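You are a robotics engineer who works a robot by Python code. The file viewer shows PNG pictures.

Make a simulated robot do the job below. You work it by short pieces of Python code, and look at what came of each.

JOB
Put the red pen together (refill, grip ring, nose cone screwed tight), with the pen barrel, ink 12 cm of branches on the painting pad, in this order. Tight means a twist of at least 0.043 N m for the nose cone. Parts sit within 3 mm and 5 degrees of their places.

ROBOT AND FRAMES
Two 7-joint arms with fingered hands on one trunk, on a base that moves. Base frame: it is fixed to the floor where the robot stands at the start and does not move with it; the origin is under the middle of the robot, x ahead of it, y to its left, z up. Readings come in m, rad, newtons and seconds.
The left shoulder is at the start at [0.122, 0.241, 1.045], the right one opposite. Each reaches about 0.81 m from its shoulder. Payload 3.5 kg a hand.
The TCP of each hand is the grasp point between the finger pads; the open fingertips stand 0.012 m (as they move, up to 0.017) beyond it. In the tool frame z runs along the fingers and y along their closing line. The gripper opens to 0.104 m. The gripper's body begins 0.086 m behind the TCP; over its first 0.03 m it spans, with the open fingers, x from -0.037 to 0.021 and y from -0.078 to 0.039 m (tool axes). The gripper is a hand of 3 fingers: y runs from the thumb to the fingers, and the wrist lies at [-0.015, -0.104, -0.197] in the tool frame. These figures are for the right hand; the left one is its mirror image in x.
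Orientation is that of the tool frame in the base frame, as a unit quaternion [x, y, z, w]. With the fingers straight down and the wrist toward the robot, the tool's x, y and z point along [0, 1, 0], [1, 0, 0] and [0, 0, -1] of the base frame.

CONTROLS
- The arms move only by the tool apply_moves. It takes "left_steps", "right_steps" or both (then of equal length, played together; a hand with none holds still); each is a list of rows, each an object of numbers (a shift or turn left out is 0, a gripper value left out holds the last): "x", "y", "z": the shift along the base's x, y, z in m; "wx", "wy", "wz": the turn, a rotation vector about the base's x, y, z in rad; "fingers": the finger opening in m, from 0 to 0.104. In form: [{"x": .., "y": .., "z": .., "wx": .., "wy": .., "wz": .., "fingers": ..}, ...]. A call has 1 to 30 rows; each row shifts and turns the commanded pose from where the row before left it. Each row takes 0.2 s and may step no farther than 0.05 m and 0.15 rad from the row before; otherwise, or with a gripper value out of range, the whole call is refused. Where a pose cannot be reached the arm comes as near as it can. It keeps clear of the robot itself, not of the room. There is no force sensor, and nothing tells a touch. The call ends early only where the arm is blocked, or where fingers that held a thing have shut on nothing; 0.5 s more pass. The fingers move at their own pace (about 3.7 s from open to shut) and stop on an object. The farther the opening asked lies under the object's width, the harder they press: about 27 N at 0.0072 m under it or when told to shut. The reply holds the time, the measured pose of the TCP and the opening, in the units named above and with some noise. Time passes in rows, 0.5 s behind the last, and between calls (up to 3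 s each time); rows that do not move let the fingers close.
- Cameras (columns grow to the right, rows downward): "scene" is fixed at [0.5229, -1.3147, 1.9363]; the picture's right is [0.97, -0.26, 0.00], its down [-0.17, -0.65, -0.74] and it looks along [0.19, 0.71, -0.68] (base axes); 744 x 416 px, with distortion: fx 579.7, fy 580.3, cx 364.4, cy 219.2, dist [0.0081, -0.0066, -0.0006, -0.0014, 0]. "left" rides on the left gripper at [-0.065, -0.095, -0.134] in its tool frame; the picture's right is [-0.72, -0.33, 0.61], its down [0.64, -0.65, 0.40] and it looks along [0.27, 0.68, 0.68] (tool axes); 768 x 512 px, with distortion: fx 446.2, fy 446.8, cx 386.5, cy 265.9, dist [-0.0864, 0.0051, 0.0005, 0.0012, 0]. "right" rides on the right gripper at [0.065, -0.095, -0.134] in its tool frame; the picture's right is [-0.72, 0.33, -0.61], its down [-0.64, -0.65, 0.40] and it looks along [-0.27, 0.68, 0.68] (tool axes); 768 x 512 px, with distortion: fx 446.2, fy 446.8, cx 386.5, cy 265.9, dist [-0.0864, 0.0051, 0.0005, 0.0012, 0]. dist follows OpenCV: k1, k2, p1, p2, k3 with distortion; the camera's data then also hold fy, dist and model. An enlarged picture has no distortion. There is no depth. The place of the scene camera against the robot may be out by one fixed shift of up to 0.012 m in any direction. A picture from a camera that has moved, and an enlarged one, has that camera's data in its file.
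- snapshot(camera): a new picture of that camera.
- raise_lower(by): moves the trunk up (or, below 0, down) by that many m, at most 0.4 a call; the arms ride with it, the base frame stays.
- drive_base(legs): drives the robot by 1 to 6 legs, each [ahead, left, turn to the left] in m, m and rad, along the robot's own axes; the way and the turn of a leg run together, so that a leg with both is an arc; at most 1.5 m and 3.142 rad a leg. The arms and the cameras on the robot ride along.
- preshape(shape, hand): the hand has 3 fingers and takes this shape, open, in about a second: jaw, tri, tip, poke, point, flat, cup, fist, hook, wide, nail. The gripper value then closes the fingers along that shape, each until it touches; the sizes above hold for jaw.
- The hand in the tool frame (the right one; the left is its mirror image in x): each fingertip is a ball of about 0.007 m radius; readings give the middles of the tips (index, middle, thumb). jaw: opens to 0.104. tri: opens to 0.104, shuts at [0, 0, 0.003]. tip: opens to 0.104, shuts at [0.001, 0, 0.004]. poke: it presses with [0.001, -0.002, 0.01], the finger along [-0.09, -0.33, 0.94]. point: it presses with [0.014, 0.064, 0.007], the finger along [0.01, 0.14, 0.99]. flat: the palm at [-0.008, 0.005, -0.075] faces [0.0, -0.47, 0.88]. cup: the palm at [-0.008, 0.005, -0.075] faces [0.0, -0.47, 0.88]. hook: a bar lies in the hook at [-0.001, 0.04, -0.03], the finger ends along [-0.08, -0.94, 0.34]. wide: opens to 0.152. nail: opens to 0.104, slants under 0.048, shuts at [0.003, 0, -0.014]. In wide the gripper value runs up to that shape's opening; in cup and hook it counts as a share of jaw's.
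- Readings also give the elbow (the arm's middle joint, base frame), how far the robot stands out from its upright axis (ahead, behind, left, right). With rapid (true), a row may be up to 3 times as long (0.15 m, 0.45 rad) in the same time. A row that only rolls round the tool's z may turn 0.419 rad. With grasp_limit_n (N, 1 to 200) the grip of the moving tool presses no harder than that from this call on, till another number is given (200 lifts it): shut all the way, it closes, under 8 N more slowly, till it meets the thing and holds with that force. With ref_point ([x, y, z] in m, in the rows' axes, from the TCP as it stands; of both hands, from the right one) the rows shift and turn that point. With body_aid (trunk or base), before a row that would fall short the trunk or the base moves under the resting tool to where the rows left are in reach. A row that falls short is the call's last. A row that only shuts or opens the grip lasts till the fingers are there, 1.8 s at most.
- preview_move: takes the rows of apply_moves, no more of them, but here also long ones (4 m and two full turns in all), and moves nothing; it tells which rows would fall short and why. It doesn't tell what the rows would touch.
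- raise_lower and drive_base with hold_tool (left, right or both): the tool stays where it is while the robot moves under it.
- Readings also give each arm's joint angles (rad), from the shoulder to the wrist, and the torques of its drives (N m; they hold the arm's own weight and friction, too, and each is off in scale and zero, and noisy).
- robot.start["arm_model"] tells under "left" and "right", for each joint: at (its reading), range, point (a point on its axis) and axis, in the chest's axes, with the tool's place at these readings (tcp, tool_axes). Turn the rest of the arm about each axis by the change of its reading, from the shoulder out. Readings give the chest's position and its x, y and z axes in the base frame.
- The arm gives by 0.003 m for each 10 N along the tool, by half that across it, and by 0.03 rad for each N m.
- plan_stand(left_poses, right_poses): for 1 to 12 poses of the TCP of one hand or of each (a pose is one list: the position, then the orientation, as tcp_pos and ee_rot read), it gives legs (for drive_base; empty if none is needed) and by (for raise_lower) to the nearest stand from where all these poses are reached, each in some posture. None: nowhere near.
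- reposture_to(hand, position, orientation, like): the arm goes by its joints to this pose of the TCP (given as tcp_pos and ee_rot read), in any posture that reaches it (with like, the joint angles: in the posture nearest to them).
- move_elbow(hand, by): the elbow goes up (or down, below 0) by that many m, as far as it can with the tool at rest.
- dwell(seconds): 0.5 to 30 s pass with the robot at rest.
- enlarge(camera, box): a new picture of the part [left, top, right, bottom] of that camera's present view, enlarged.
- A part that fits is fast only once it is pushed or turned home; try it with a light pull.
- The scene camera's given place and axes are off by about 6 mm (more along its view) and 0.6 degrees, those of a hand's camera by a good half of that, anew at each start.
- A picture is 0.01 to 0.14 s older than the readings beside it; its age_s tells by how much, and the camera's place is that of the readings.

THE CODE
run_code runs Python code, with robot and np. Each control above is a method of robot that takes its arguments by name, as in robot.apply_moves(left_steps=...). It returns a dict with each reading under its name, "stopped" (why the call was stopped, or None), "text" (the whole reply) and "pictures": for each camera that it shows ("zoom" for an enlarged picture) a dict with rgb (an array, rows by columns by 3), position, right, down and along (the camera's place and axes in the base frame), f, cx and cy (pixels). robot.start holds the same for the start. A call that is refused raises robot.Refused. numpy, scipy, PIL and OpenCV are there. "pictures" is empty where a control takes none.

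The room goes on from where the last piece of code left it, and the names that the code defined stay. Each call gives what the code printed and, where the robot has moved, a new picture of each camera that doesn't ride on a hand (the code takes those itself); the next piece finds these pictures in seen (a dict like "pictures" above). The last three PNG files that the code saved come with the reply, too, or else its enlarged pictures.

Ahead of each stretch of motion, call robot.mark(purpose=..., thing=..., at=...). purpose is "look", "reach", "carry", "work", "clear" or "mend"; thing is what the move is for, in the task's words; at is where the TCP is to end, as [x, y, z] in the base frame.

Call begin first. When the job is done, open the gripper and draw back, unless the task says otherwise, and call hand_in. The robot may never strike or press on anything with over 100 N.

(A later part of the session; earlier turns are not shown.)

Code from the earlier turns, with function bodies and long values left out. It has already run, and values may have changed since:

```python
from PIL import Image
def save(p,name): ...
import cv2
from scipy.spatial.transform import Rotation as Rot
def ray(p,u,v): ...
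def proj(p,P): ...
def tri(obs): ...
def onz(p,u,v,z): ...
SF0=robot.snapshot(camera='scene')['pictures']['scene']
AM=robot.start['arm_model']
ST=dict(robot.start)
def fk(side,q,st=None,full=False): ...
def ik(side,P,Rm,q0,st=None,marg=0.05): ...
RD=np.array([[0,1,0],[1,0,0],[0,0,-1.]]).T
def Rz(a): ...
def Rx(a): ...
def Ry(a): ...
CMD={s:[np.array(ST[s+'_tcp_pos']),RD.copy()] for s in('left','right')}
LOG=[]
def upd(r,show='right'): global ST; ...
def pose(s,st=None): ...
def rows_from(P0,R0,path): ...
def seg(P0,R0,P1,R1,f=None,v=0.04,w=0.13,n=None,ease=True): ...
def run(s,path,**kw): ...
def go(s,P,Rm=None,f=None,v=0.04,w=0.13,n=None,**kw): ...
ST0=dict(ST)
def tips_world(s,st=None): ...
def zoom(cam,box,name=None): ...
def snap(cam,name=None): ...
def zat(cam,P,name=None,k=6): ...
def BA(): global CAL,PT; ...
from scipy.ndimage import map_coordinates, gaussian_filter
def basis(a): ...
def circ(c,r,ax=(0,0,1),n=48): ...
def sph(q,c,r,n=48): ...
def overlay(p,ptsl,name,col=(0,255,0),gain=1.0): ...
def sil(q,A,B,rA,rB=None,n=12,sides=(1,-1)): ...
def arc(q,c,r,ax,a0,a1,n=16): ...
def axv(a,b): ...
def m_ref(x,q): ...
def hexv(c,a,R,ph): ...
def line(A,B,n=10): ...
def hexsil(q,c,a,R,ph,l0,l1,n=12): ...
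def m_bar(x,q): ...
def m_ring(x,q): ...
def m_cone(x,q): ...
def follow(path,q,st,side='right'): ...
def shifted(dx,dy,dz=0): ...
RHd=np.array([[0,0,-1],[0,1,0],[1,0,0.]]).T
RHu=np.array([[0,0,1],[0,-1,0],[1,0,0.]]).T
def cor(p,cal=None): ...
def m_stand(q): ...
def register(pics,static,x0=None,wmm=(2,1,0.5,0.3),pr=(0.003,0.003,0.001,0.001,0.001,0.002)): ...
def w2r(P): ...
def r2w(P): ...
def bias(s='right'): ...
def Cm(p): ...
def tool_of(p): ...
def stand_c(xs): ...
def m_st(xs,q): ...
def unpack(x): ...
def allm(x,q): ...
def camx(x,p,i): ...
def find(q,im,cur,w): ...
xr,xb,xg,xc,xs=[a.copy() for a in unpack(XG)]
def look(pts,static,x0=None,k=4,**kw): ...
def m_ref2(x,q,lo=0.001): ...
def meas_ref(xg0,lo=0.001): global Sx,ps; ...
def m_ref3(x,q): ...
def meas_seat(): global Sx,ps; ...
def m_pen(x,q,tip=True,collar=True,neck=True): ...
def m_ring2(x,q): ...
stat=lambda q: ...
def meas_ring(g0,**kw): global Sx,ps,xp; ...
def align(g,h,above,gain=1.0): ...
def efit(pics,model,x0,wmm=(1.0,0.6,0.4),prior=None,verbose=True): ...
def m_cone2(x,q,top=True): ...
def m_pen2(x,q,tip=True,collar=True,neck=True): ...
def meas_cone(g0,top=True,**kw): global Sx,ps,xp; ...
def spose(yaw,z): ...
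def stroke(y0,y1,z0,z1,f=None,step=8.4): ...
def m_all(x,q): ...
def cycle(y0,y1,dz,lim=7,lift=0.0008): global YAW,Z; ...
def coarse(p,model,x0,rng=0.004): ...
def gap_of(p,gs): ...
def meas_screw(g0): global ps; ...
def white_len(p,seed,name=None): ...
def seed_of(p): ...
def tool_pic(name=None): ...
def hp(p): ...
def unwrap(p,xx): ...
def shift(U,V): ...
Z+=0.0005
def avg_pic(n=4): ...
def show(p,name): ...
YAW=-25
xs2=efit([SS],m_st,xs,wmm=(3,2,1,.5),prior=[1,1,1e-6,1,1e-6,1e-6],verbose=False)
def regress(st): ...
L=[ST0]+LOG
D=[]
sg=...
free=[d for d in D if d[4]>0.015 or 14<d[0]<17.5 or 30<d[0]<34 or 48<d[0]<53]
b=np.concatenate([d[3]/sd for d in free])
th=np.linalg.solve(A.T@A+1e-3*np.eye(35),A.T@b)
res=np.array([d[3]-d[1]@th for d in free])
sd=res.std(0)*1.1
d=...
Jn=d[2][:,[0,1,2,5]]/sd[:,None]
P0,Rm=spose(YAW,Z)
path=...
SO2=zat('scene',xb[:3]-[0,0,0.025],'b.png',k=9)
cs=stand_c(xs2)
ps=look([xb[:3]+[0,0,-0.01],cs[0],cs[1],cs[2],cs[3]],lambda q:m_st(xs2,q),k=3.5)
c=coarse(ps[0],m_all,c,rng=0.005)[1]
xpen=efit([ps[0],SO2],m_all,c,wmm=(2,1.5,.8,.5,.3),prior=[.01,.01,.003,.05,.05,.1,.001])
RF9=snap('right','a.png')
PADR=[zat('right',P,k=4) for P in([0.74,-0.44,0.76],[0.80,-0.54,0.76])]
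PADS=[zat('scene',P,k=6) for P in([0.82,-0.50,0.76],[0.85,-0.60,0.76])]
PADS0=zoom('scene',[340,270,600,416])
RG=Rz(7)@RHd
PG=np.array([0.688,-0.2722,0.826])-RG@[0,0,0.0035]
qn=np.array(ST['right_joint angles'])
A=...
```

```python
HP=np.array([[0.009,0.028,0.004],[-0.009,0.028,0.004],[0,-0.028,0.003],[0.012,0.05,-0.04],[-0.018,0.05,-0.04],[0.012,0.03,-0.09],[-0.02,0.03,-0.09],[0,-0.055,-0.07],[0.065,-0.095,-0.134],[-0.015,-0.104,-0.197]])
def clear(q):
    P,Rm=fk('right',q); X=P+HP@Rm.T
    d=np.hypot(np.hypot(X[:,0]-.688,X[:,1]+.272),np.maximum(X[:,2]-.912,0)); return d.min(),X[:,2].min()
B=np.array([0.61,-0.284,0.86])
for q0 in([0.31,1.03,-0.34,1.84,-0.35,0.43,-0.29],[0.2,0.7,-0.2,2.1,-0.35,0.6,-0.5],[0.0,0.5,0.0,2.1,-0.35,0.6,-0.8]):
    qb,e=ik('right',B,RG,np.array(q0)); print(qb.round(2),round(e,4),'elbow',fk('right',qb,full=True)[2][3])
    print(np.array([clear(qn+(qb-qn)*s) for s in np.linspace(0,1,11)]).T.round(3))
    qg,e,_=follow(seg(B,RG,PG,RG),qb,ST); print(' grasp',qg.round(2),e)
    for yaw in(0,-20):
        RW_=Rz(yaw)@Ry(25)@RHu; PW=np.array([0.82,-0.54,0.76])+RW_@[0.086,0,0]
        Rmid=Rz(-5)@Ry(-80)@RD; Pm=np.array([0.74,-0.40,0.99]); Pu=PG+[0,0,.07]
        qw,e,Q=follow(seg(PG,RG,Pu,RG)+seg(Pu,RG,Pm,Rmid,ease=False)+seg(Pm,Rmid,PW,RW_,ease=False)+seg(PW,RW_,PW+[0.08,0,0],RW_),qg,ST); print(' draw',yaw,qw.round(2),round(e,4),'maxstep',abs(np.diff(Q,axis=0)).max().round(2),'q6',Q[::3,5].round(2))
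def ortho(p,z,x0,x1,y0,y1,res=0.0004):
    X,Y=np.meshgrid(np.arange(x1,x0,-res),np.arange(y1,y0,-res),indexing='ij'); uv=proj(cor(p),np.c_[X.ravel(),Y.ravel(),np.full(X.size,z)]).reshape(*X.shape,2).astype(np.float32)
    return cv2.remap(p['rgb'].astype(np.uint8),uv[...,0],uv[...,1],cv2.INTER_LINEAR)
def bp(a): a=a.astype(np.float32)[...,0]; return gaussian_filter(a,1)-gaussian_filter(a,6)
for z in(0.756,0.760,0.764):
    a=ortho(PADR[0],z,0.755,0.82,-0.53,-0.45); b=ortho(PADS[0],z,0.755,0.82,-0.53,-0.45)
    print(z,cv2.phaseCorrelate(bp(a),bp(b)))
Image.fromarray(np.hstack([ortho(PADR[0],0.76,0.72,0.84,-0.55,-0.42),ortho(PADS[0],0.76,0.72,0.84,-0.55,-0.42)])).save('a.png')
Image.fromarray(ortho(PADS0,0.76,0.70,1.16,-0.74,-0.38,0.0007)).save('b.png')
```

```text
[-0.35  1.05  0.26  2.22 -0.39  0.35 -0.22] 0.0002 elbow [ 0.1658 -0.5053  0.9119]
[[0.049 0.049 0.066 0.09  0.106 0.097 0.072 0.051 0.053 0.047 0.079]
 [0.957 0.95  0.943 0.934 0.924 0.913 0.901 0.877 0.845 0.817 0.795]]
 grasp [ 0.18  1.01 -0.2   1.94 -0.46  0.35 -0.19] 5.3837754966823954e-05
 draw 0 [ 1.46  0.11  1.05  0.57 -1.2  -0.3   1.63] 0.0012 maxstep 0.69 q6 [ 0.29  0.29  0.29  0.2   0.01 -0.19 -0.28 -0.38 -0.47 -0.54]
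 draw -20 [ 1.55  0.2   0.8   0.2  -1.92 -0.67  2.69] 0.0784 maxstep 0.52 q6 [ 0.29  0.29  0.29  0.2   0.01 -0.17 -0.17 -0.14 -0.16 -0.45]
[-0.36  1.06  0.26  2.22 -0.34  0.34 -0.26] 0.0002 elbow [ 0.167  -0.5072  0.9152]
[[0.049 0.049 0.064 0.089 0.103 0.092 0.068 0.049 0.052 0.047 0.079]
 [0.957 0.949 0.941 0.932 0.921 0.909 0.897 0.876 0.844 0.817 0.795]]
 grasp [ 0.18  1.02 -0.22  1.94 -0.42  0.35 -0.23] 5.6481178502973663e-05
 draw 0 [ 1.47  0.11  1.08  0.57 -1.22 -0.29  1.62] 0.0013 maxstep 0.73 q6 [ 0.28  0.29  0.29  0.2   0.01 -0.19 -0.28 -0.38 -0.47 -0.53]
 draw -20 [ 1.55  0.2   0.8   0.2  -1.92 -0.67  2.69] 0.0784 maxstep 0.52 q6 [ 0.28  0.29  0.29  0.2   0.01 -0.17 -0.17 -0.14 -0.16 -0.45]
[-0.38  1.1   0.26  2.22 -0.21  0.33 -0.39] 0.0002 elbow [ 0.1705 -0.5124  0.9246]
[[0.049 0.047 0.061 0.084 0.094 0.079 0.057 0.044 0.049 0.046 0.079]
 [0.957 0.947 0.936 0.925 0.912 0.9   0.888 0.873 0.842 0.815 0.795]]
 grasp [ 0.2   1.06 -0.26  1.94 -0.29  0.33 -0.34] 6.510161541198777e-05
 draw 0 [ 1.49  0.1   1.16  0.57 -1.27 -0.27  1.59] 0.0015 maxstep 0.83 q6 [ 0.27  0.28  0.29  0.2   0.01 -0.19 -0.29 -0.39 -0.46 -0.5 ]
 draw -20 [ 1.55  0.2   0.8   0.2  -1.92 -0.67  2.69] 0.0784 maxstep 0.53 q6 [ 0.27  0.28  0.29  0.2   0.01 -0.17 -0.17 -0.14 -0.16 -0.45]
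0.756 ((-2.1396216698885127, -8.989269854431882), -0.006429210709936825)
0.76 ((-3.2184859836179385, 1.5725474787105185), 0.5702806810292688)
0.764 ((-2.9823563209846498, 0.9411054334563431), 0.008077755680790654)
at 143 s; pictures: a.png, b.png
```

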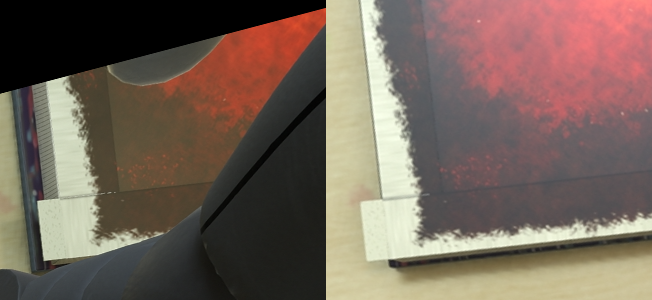

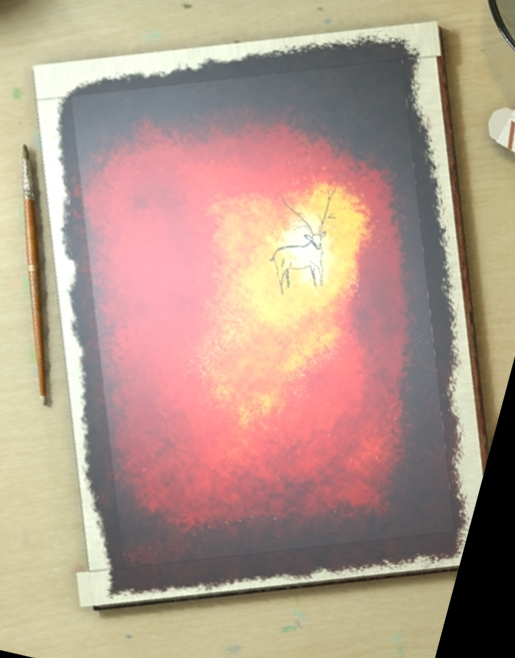

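```python
robot.mark(purpose='reach',thing='pen barrel',at=[float(a) for a in PG])
B=np.array([0.605,-0.286,0.87])
qb,e=ik('right',B,RG,np.array([0.31,1.03,-0.34,1.84,-0.35,0.43,-0.29]))
r=robot.reposture_to(hand='right',position=B.tolist(),orientation=Rot.from_matrix(RG).as_quat().tolist(),like=qb.tolist())
CMD['right']=[B.copy(),RG.copy()]; upd(r); print(r['text'])
snap('right','a.png'); zoom('scene',[150,170,400,340],'b.png')
```

```text
right t 146.1 tcp [ 0.6042 -0.2864  0.8708] err [-0.8 -0.4  0.8] roterr [-0.01  0.16  0.29] open 0.0389
  tips [[0.0097, 0.0272, 0.004], [-0.009, 0.0271, 0.0045], [-0.0004, -0.0278, 0.0026]] 
  q [-0.407, 1.042, 0.339, 2.244, -0.421, 0.354, -0.162] tq [2.19, 4.38, 5.31, 1.67, 0.22, -0.09, -0.03] chest [0.2106, -0.0002, 1.0509]
clock: 146.1
left_tcp_pos: [0.6745, 0.0339, 1.204]
left_ee_rot: [0.706, 0.708, 0.0, 0.0]
left_opening: 0.1036
left_shape: jaw
left_fingertips: [[-0.0055, 0.0577, 0.0025], [0.0115, 0.0589, 0.0041], [0.0004, -0.0587, 0.0019]]
left_joint angles: [2.365, 0.04, -0.956, 1.059, 1.114, -2.011, 0.871]
left_joint torques: [14.06, 0.82, 2.94, 0.28, -0.21, 0.36, 0.02]
left_elbow: [0.4863, 0.2272, 1.2059]
right_tcp_pos: [0.6042, -0.2864, 0.8708]
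right_ee_rot: [-0.045, 0.707, 0.045, 0.705]
right_opening: 0.0389
right_shape: tri
right_fingertips: [[0.0097, 0.0272, 0.004], [-0.009, 0.0271, 0.0045], [-0.0004, -0.0278, 0.0026]]
right_joint angles: [-0.407, 1.042, 0.339, 2.244, -0.421, 0.354, -0.162]
right_joint torques: [2.19, 4.38, 5.31, 1.67, 0.22, -0.09, -0.03]
right_elbow: [0.1591, -0.5073, 0.9155]
trunk travel left (down, up): [-0.144, 0.61]
robot x, y, heading: [0.1079, -0.0001, -0.001]
stands out: [0.643, 0.24, 0.307, 0.581]
chest position: [0.2106, -0.0002, 1.0509]
chest axes: [[0.9586, 0.0001, -0.2848], [0.0, 1.0, 0.0], [0.2848, 0.0, 0.9586]]
at 146 s; pictures: scene, a.png, b.png
```

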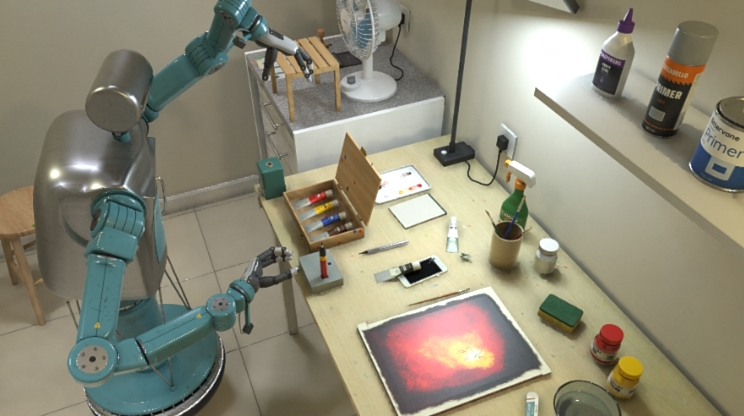

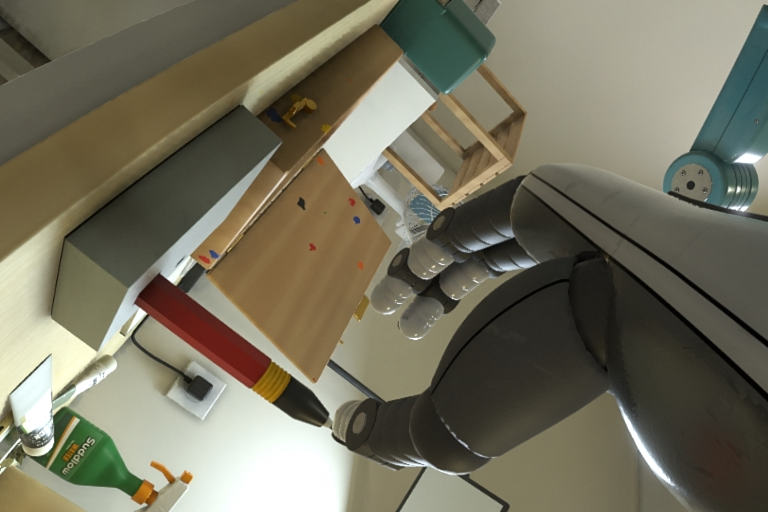

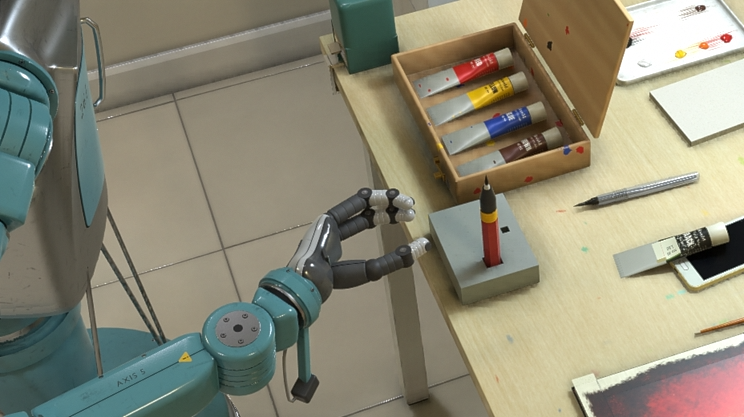

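```python
def m_box(xs,q):
    c=stand_c(xs); dn=np.array([0,0,0.029]); out=m_st(xs,q)
    for i in range(4): out.append(line(c[i]-dn*.1,c[i]-dn*.9,8))
    return out
cs=stand_c(xs2)
statp=lambda q:m_box(xs2,q)+m_all(xpen,q)
ps=look([[.688,-.272,.87],[.688,-.272,.80],cs[0],cs[3]],statp,k=3)
b_=tool_of(ps[0])[0]-CMD['right'][0]
P0=CMD['right'][0].copy(); D=PG-np.clip(b_,-.002,.002)-P0
r=run('right',[(P0+D*[a,a,b],RG,0.032) for a,b in[(.08,.15),(.25,.45),(.47,.75),(.7,.93),(.88,1),(1,1)]])
ps=look([[.688,-.272,.875],[.688,-.272,.815],cs[0],cs[3]],statp,k=3)
P,Rm=tool_of(ps[0]); a=axv(*xpen[3:5]); print('pen in tool',Rm.T@(xpen[:3]-a*0.046-P))
overlay(ps[1],statp(cor(ps[1])),'a.png',gain=1.4); snap('right','c.png')
Sx=zat('scene',[0.68,-0.272,0.83],k=9); overlay(Sx,[sph(cor(Sx),t,.007,16) for t in P+np.array(ST['right_fingertips'])@Rm.T],'b.png')
```

```text
fit [(83, 0.91), (127, 0.47), (42, 0.45), (96, 0.45)]
world->reading mm,mrad [ 1.1077  0.3942 -0.5988  1.2886 -0.2248  1.1571]
tool [ 0.6039 -0.2857  0.8696] -cmd [-1.12  0.29 -0.36] rot mrad [-0.3  3.   1.1]
right t 147.7 tcp [ 0.6867 -0.2729  0.8271] err [1.1 0.  0.7] roterr [0.07 0.17 0.21] open 0.0306
  tips [[0.0099, 0.0234, 0.0038], [-0.0091, 0.0232, 0.0041], [0.0, -0.0234, 0.0033]] 
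  q [0.18, 1.004, -0.201, 1.939, -0.475, 0.36, -0.175] tq [4.64, 5.33, 5.4, 2.05, 0.06, -0.13, -0.03] chest [0.2115, 0.0005, 1.0516]
fit [(21, 0.45), (46, 0.5), (19, 0.46), (56, 0.37)]
world->reading mm,mrad [ 0.6956  0.0797 -0.7426  0.341   3.0797  0.9175]
tool [ 0.685  -0.2722  0.8262] -cmd [-0.65  0.73 -0.12] rot mrad [4.2 0.2 0.4]
pen in tool [ 0.0002 -0.0003  0.003 ]
at 148 s; pictures: scene, a.png, c.png, b.png
```

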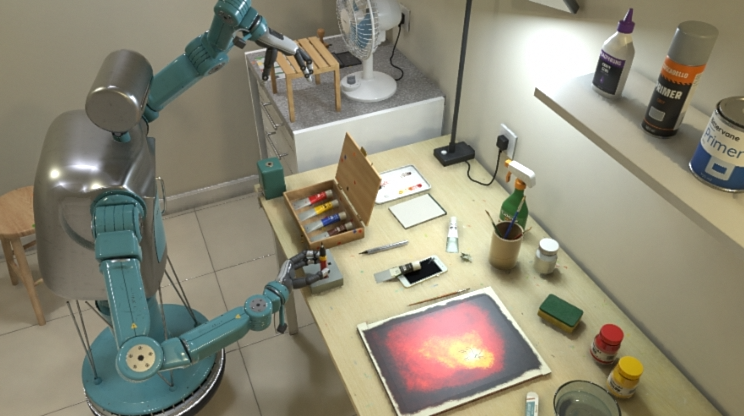

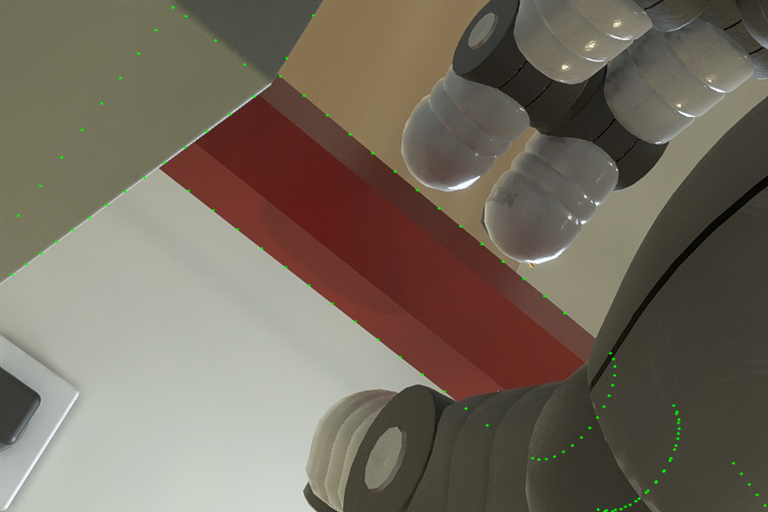

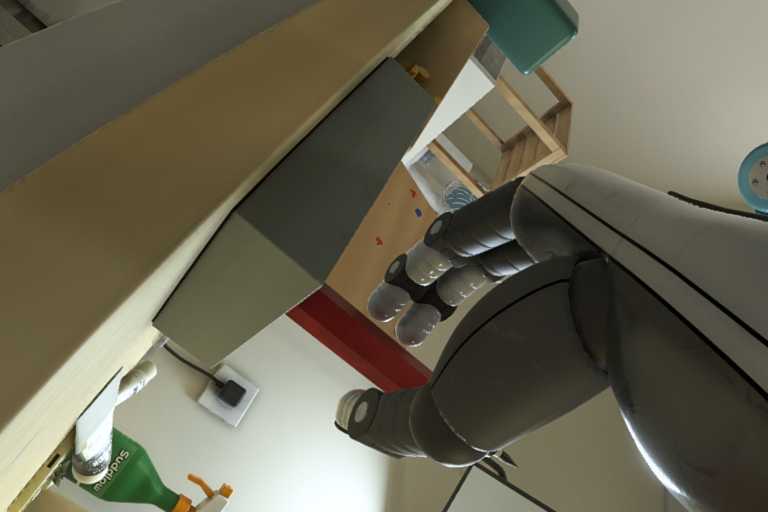

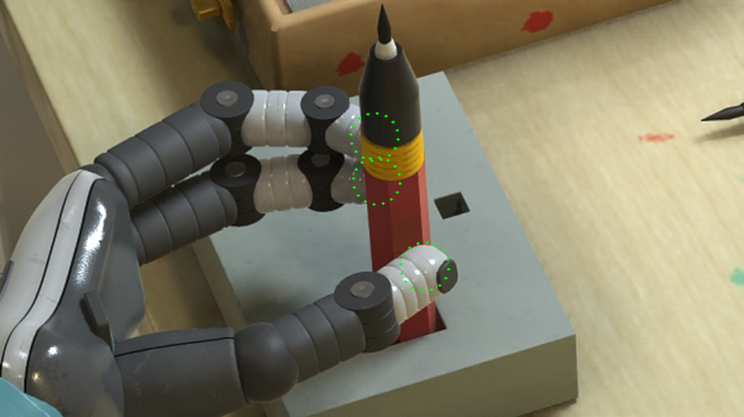

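```python
PGc=CMD['right'][0].copy()
r=run('right',[(PGc,RG,0.0)]*3,grasp_limit_n=22)
def m_full(x,q,tail=True,nib=True):
    a=x[3:6]/np.linalg.norm(x[3:6]); c=x[:3]; top=c+a*(xc[6]-0.0089)
    out=hexsil2(q,c-a*xb[7],a,x[6],0.003,0.085 if tail else 0.06)
    out+=sil(q,top-a*0.001,top-a*0.016,xc[4]+0.00021,xc[4]+0.00336,n=8)+sil(q,c-a*0.021,c-a*0.010,xg[4],n=6)
    out+=[arc(q,c-a*xb[7],xg[4],a,-70,70,12),arc(q,c-a*(xb[7]-xg[5]),xg[4],a,-70,70,12)]
    return out
A0=snap('right','a.png'); Sx=zat('scene',[0.68,-0.272,0.835],'b.png',k=8)
ps=look([[.688,-.272,.895],[.688,-.272,.815],cs[0],cs[3]],lambda q:m_box(xs2,q),k=3)
xp_=efit(ps[:2]+[Sx],m_all,xpen,wmm=(2,1.5,.8,.5,.3),prior=[.01,.01,.003,.05,.05,.1,.0001]); print(xp_*1000)
save(ps[0],'c.png')
```

```text
right t 149.5 tcp [ 0.6871 -0.2726  0.8271] err [1.5 0.3 0.7] roterr [0.07 0.17 0.21] open 0.0089
  tips [[0.0088, 0.0104, 0.004], [-0.0089, 0.0108, 0.004], [0.0003, -0.0141, 0.003]] 
  q [0.183, 1.004, -0.202, 1.939, -0.475, 0.36, -0.175] tq [4.24, 5.11, 6.3, 1.78, 0.19, -0.21, -0.07] chest [0.2117, 0.0006, 1.0515]
fit [(16, 0.11), (20, 0.99), (33, 0.22)]
world->reading mm,mrad [ 0.6523  0.5466 -0.6616  1.0296  1.6649  0.3101]
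tool [ 0.6854 -0.2723  0.8261] -cmd [-0.28  0.57 -0.25] rot mrad [3.1 1.8 1.7]
fit [(26, 1.56), (24, 0.38), (81, 1.38)]
[ 687.9279 -274.8935  872.2983    0.9952  -22.9984  104.0404   -8.9826]
at 150 s; pictures: scene, a.png, b.png, c.png
```

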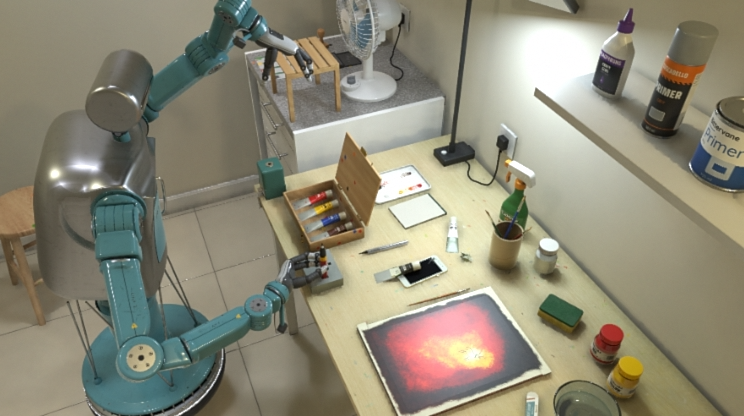

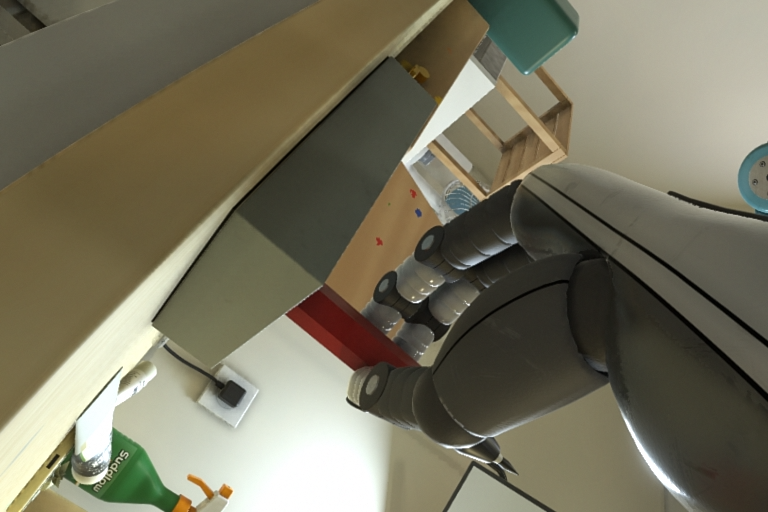

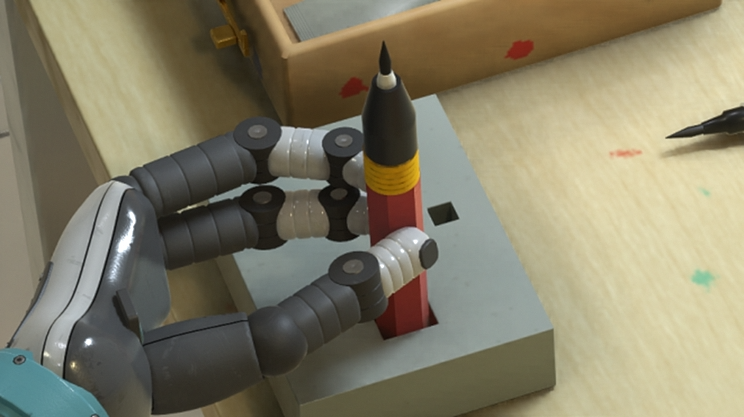

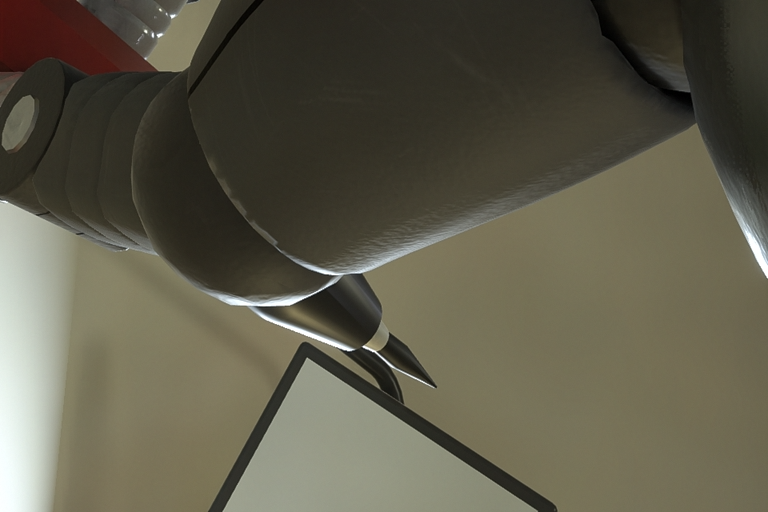

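```python
tipw,e=tri([(cor(ps[0]),437,388),(cor(Sx),384,40)]); P,Rm=tool_of(ps[0]); NIB=Rm.T@(tipw-P); print(tipw,e,NIB)
PITCH=25; RWr=Rz(0)@Ry(PITCH)@RHu; ZP=0.7607
def tcp_for(x,y,h): return np.array([x,y,ZP+h])-RWr@NIB
def flip_path(Pa,Pb,n=26):
    out=[]; wt=np.ones(n); wt[[0,-1]]=.4; wt[[1,-2]]=.8
    for s in np.cumsum(wt)/wt.sum():
        k=s*s*(3-2*s); kp=np.sin(min(1,s*1.5)*np.pi/2)
        out.append((Pa+(Pb-Pa)*k+[0,0,0.045*np.sin(np.pi*s)],Rz(7*(1-s))@Ry(PITCH*kp)@Rx(180*s)@RHd,None))
    return out
Pu=PGc+[0,0.0008,0.05]
lift=[(PGc+[0,0.0008,z],RG,None) for z in(0.004,0.012,0.022,0.035,0.05)]
Ph=tcp_for(0.80,-0.52,0.025)
FL=flip_path(Pu,Ph)
KP=np.vstack([HP,NIB,[0.072,0,0.003]])
print(np.array([(P+KP@Rm.T)[:,2] for P,Rm,_ in FL]).min(0))
print(max(np.linalg.norm([r_['wx'],r_['wy'],r_['wz']]) for r_ in rows_from(Pu,RG,FL)))
q_,e,Q=follow(lift+FL,np.array(ST['right_joint angles']),ST); print(e,Q[::2].round(2))
print(robot.preview_move(right_steps=rows_from(*CMD['right'],lift[-1:]+FL+[(tcp_for(.8,-.52,0),RWr,None),(tcp_for(.875,-.53,0),RWr,None)]))['text'])
```

```text
[ 0.6883 -0.2757  0.9125] [0.0001, 0.0001] [-0.0864 -0.0034  0.0024]
[0.8711 0.8552 0.8638 0.8699 0.8656 0.8697 0.8849 0.877  0.8111 0.8916 0.7857 0.8067]
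0.13571483498829037
3.784078958091151e-05 [[ 0.18  1.01 -0.2   1.95 -0.47  0.35 -0.17]
 [ 0.18  1.06 -0.19  1.99 -0.46  0.32 -0.14]
 [ 0.19  1.13 -0.17  2.05 -0.43  0.27 -0.08]
 [ 0.18  1.11 -0.13  2.04 -0.35  0.28 -0.01]
 [ 0.17  1.06 -0.08  2.03 -0.22  0.27  0.11]
 [ 0.18  1.01 -0.04  2.01 -0.1   0.24  0.23]
 [ 0.2   0.95  0.    1.98  0.01  0.17  0.33]
 [ 0.24  0.87  0.04  1.94  0.11  0.07  0.43]
 [ 0.3   0.78  0.09  1.9   0.18 -0.05  0.5 ]
 [ 0.38  0.65  0.14  1.85  0.22 -0.19  0.56]
 [ 0.48  0.5   0.22  1.78  0.2  -0.32  0.62]
 [ 0.59  0.34  0.31  1.71  0.13 -0.43  0.68]
 [ 0.72  0.2   0.43  1.63  0.01 -0.54  0.77]
 [ 0.86  0.07  0.56  1.56 -0.15 -0.63  0.88]
 [ 0.99 -0.03  0.68  1.5  -0.32 -0.71  1.03]
 [ 1.06 -0.08  0.75  1.47 -0.43 -0.77  1.13]]
every row is in reach
right fingertips at the last pose, as now bent (base frame): [[0.917, -0.544, 0.846], [0.909, -0.545, 0.83], [0.912, -0.519, 0.839]]
at 150 s; pictures: scene
```

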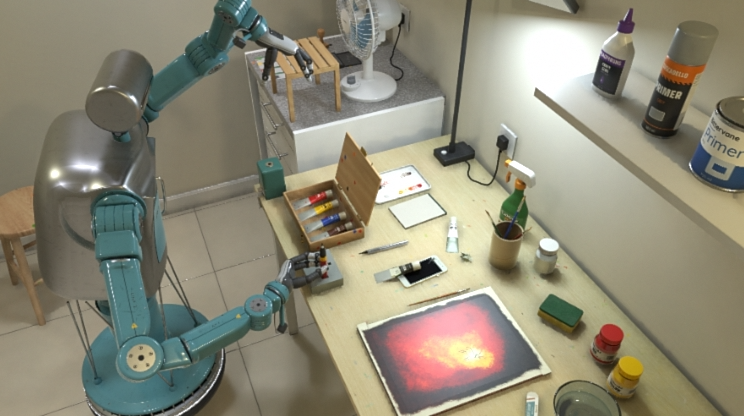

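```python
robot.mark(purpose='carry',thing='red pen',at=[float(a) for a in tcp_for(0.80,-0.52,0)])
r=run('right',lift)
LF_=snap('right','a.png'); SL=zat('scene',[0.68,-0.272,0.85],'b.png',k=6)
psL=look([[.688,-.274,.95],[.688,-.272,.82],cs[0],cs[3]],lambda q:m_box(xs2,q),k=3); save(psL[1],'c.png')
print(((efit([SL],m_st,xs2,wmm=(2,1,.5),prior=[1,1,1e-6,1,1e-6,1e-6],verbose=False)-xs2)*1000).round(2))
```

```text
right t 151.0 tcp [ 0.6858 -0.2737  0.8764] err [ 0.2 -1.6  0. ] roterr [-0.    0.08  0.14] open 0.0089
  tips [[0.0088, 0.0104, 0.004], [-0.0089, 0.0108, 0.004], [0.0003, -0.0141, 0.003]] 
  q [0.199, 1.14, -0.169, 2.049, -0.428, 0.269, -0.073] tq [5.27, 5.17, 5.96, 1.92, -0.01, -0.2, -0.13] chest [0.2117, 0.0005, 1.0515]
fit [(10, 0.34), (44, 0.19), (47, 0.15)]
world->reading mm,mrad [ 0.8661 -0.4231 -0.5628 -0.0777  0.6223  0.1641]
tool [ 0.6852 -0.2722  0.8767] -cmd [-0.41 -0.06  0.38] rot mrad [2.6 3.5 0.1]
[-0.08  0.13 -0.    0.66 -0.    0.  ]
at 151 s; pictures: scene, a.png, b.png, c.png
```

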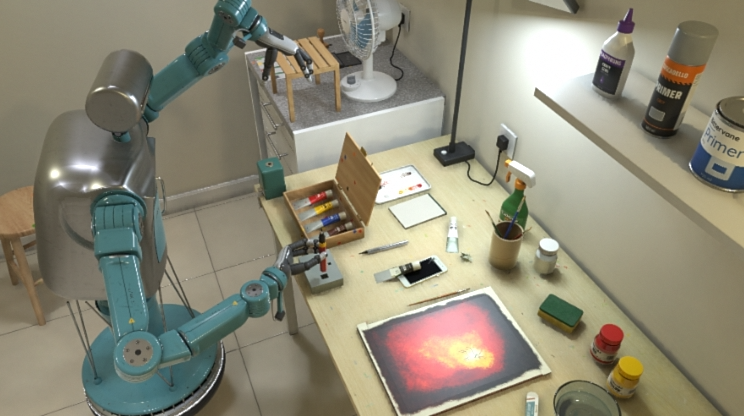

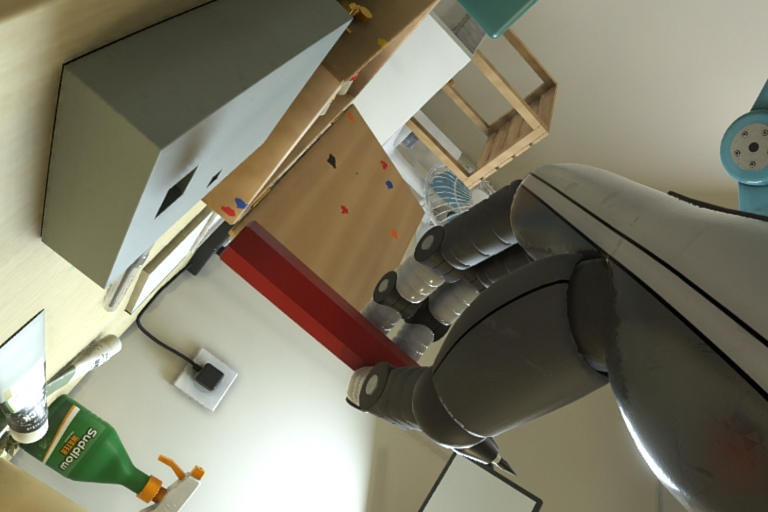

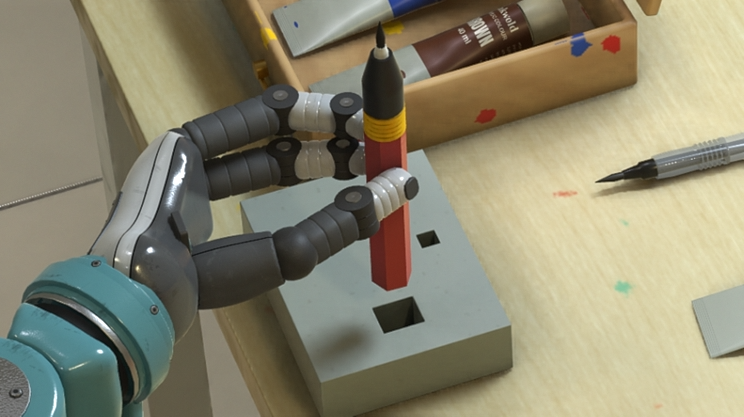

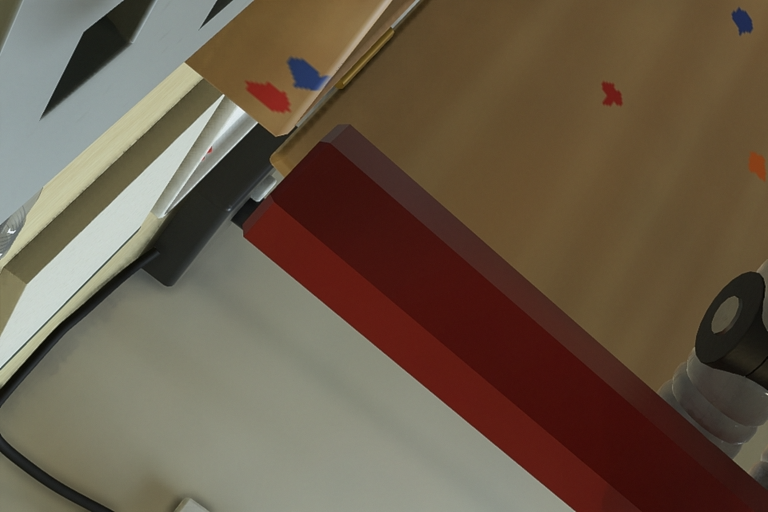

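```python
PADB=[zat('scene',[0.835,-0.52,0.76],k=6) for i in range(3)]
r=run('right',FL)
HF=snap('right','a.png')
P,Rm=tool_of(HF); N1=zat('right',P+Rm@NIB+[0,0,-0.01],'b.png',k=4); SN1=zat('scene',P+Rm@NIB+[0,0,0.03],'c.png',k=5)
print(proj(cor(N1),P+Rm@NIB),proj(cor(SN1),P+Rm@NIB),P+Rm@NIB)
```

```text
right t 156.6 tcp [ 0.8345 -0.5227  0.8651] err [0.1 0.7 0.1] roterr [ 0.19 -0.25  0.12] open 0.0089
  tips [[0.0088, 0.0104, 0.004], [-0.0089, 0.0108, 0.004], [0.0003, -0.0141, 0.003]] 
  q [0.935, 0.105, 0.485, 1.473, -0.386, -0.867, 1.435] tq [9.96, 2.45, -1.81, 3.75, -0.22, 0.49, -0.12] chest [0.2117, 0.0005, 1.0515]
[355.0232 350.0995] [371.9766 244.6724] [ 0.8001 -0.5186  0.784 ]
at 157 s; pictures: scene, a.png, b.png, c.png
```

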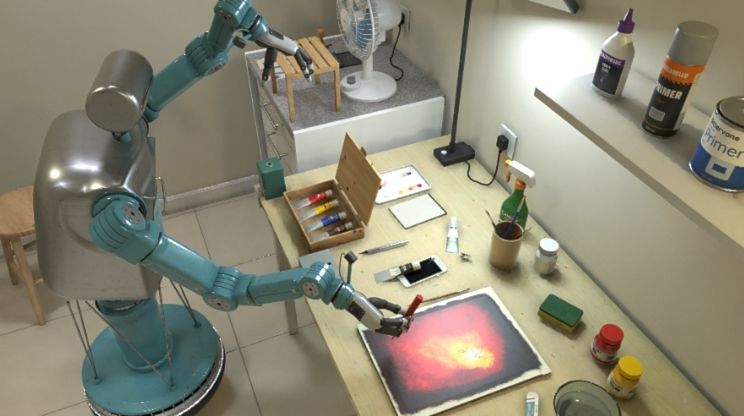

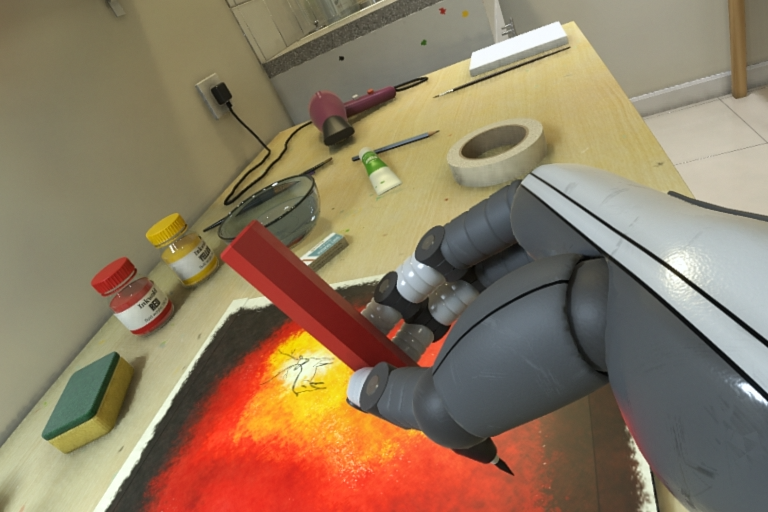

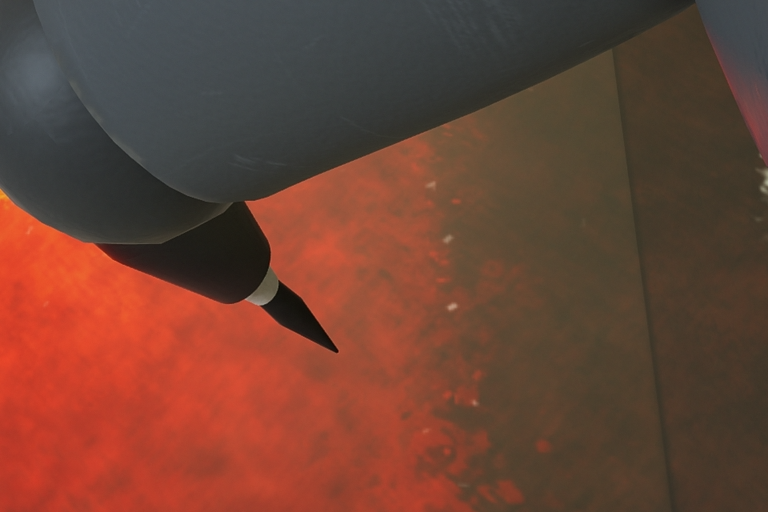

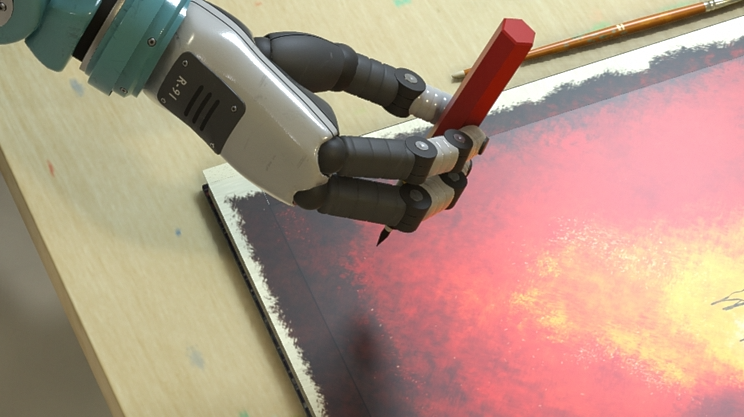

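```python
zoom('right',[440,0,600,106],'c.png')
REF=dict(PADB[0]); REF['rgb']=np.mean([p['rgb'] for p in PADB],0)
def ortho2(p,box,res=0.0003,z=None):
    x0,x1,y0,y1=box; X,Y=np.meshgrid(np.arange(x1,x0,-res),np.arange(y1,y0,-res),indexing='ij')
    uv=proj(cor(p),np.c_[X.ravel(),Y.ravel(),np.full(X.size,z or ZP)]).reshape(*X.shape,2).astype(np.float32)
    return cv2.remap(p['rgb'].astype(np.float32),uv[...,0],uv[...,1],cv2.INTER_LINEAR)
def pad_register(p,c,half=0.04):
    p.pop('fix',None); box=(c[0]-half,c[0]+half,c[1]-half,c[1]+half); a=ortho2(p,box); b=ortho2(REF,box)
    m=(a[...,0]>a[...,2]*1.5+10); m=cv2.erode(m.astype(np.uint8),np.ones((15,15),np.uint8))>0
    f=lambda im:(lambda g:gaussian_filter(g,1.3)-gaussian_filter(g,5))(im[...,0]+im[...,1])
    A=np.clip(f(a),-12,12)*m;B_=np.clip(f(b),-12,12); best=(-1,0,0)
    for i in range(-20,21):
        for j in range(-20,21):
            Bs=np.roll(B_,(-i,-j),(0,1))*m; s=(A*Bs).sum()/np.sqrt((A*A).sum()*(Bs*Bs).sum())
            if s>best[0]: best=(s,i,j)
    t=np.array([-best[1],-best[2],0])*0.0003; p['fix']=(np.eye(3),t); print('pad reg',round(float(best[0]),2),t); return t
pad_register(N1,[0.81,-0.53])
X,e=tri([(cor(N1),338,352),(cor(SN1),377.5,246.5)]); print(X,e,'height',X[2]-ZP)
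P,Rm=tool_of(N1); print(Rm.T@(X-P), P-CMD['right'][0])
NOFF=X-CMD['right'][0]
```

```text
pad reg 0.9 [-0.0003 -0.0015  0.    ]
[ 0.8023 -0.5199  0.7834] [0.0003, 0.0003] height 0.022662409629053415
[-0.086  -0.0035  0.0049] [-0.0003 -0.0004 -0.0016]
at 157 s; pictures: c.png
```

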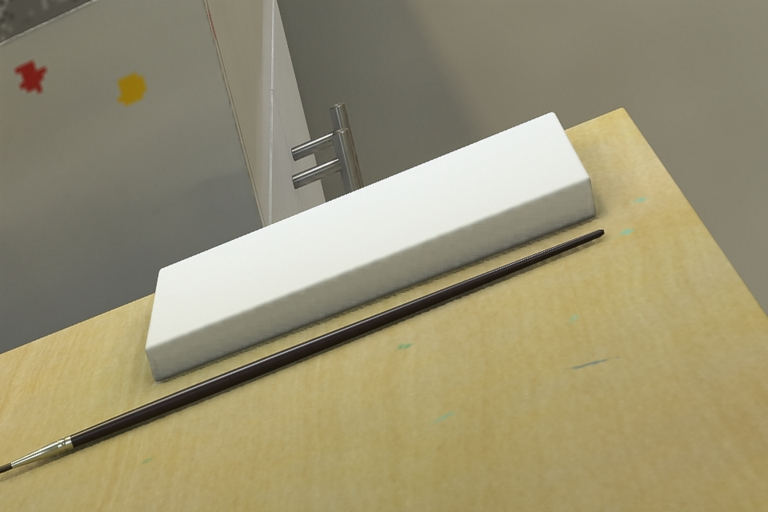

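```python
def nibpose(x,y,h): return (np.array([x,y,ZP+h])-NOFF,RWr,None)
robot.mark(purpose='work',thing='branches on the painting pad',at=[float(a) for a in nibpose(0.876,-0.522,0)[0]])
H=-0.0013
r=run('right',[nibpose(0.804,-0.52,0.014),nibpose(0.806,-0.52,0.006),nibpose(0.807,-0.52,0.002),nibpose(0.808,-0.52,0.0),nibpose(0.8095,-0.5197,H),nibpose(0.8135,-0.519,H),nibpose(0.818,-0.518,H),nibpose(0.823,-0.5174,H)])
def nib_px(p,guess,rad=60):
    g=gaussian_filter(p['rgb'][...,0].astype(float),0.7); return g
def chk():
    global N2,SN2
    X=CMD['right'][0]+NOFF
    N2=zoom('right',[420,384,612,512],'a.png'); SN2=zat('scene',X+[0.005,0,0],'b.png',k=12)
chk()
```

```text
right t 158.6 tcp [ 0.8546 -0.5206  0.8414] err [-0.5  0.3  0.3] roterr [ 0.19 -0.09  0.12] open 0.0086
  tips [[0.0088, 0.0104, 0.004], [-0.0089, 0.0108, 0.004], [0.001, -0.0137, 0.0035]] 
  q [0.913, 0.225, 0.316, 1.339, -0.4, -0.826, 1.676] tq [10.09, 2.89, -0.19, 3.89, -0.39, 0.54, -0.11] chest [0.2116, 0.0003, 1.0495]
at 159 s; pictures: scene, a.png, b.png
```

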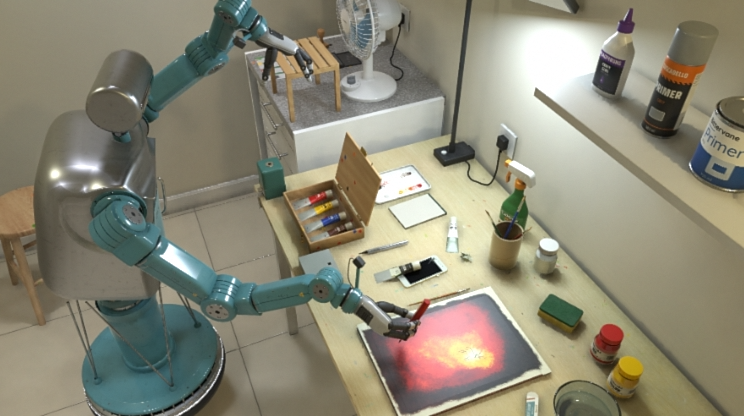

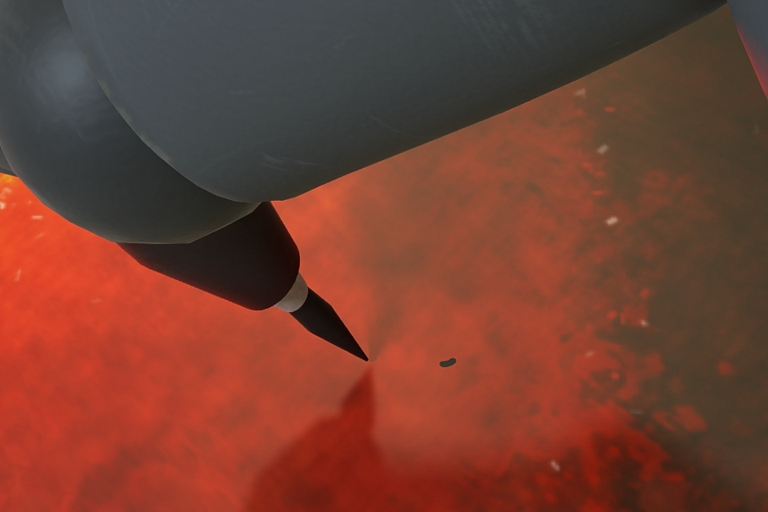

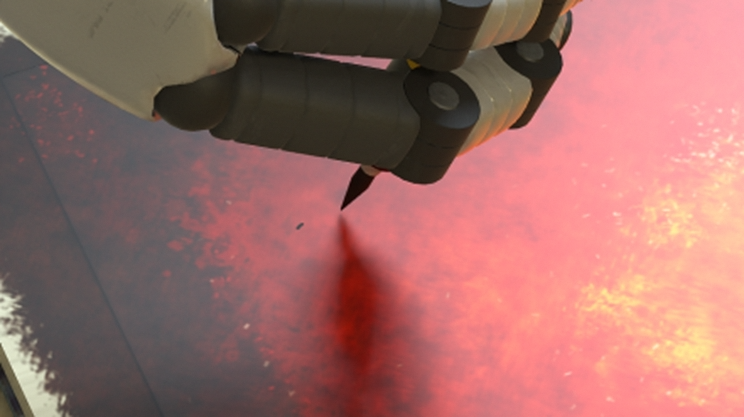

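```python
pad_register(N2,[0.82,-0.53]); X,e=tri([(cor(N2),368,360),(cor(SN2),341.5,210)]); print(X,e,'height',X[2]-ZP)
dash=onz(cor(SN2),299.5,226,ZP); print(dash,onz(cor(N2),448,362,ZP))
NOFF=X-CMD['right'][0]
H=-0.0022; x0,y0=dash[:2]
r=run('right',[nibpose(x0+0.004,y0+0.0005,0.002),nibpose(x0-0.0005,y0,0.0012),nibpose(x0,y0,-0.0006),nibpose(x0+0.002,y0+0.0003,H),nibpose(x0+0.006,y0+0.001,H),nibpose(x0+0.010,y0+0.0017,H),nibpose(x0+0.014,y0+0.0022,H),nibpose(x0+0.018,y0+0.0024,H)])
chk()
def force():
    Y,J=regress(ST); e=np.array(ST['right_joint torques'])-np.hstack([Y,np.eye(7),np.zeros((7,7))])@th
    return np.linalg.lstsq(J[:,:3]/sd[:,None],e/sd,rcond=None)[0].round(1)
print(force())
```

```text
pad reg 0.78 [-0.0015 -0.0009  0.    ]
[ 0.8213 -0.5174  0.7613] [0.0002, 0.0002] height 0.0006481141554905978
[ 0.8122 -0.5185  0.7607] [ 0.812  -0.5188  0.7607]
right t 160.6 tcp [ 0.8644 -0.5201  0.8377] err [ 0.4 -0.6 -0.5] roterr [0.13 0.16 0.22] open 0.0086
  tips [[0.0088, 0.0104, 0.004], [-0.0089, 0.0108, 0.004], [0.001, -0.0137, 0.0035]] 
  q [0.942, 0.216, 0.316, 1.279, -0.428, -0.794, 1.689] tq [10.27, 2.55, -0.38, 3.76, -0.48, 0.48, 0.0] chest [0.2116, 0.0004, 1.0495]
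[ 4.7 -2.6 -2.5]
at 161 s; pictures: scene, a.png, b.png
```

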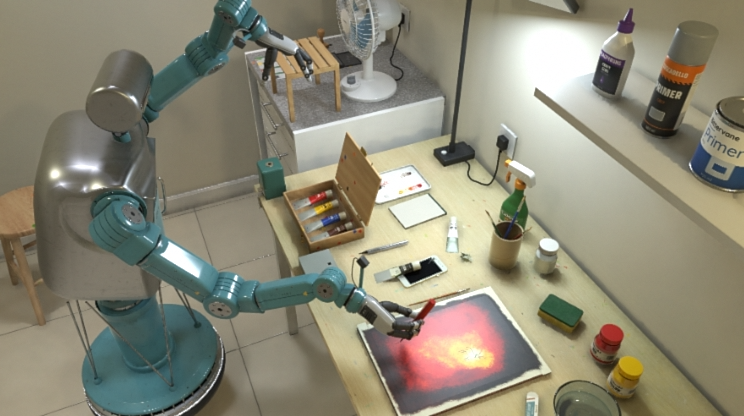

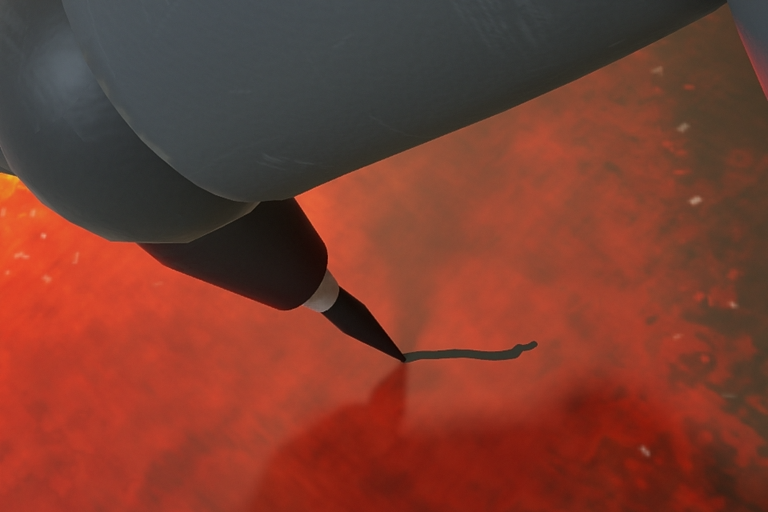

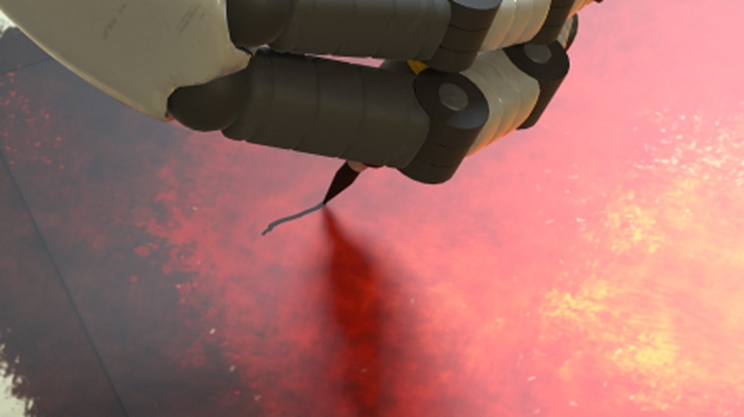

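```python
from scipy.interpolate import CubicSpline
def curve(pts,step=0.0045):
    pts=np.array(pts); t=np.r_[0,np.cumsum(np.linalg.norm(np.diff(pts,axis=0),axis=1))]; c=CubicSpline(t,pts,bc_type='natural'); return c(np.linspace(0,t[-1],int(np.ceil(t[-1]/step))+1))
main=curve([(x0+0.018,y0+0.0024),(x0+0.036,y0-0.0005),(x0+0.054,y0+0.0015),(x0+0.072,y0-0.002)])
xe,ye=main[-1]
r=run('right',[nibpose(x,y,H) for x,y in main[1:]]+[nibpose(xe-0.001,ye,0.001),nibpose(xe-0.003,ye,0.005),nibpose(x0+0.053,y0+0.0005,0.005),nibpose(x0+0.047,y0+0.0003,0.0035)])
chk()
```

```text
right t 164.3 tcp [ 0.8935 -0.5218  0.8447] err [ 0.5 -0.2  0.8] roterr [0.13 0.16 0.22] open 0.008
  tips [[0.0088, 0.0104, 0.004], [-0.007, 0.0108, 0.0044], [0.0, -0.0133, 0.003]] 
  q [1.065, 0.215, 0.316, 1.094, -0.499, -0.724, 1.724] tq [10.73, 2.55, -0.21, 4.28, -0.41, 0.5, -0.12] chest [0.2117, 0.0003, 1.0495]
at 164 s; pictures: scene, a.png, b.png
```

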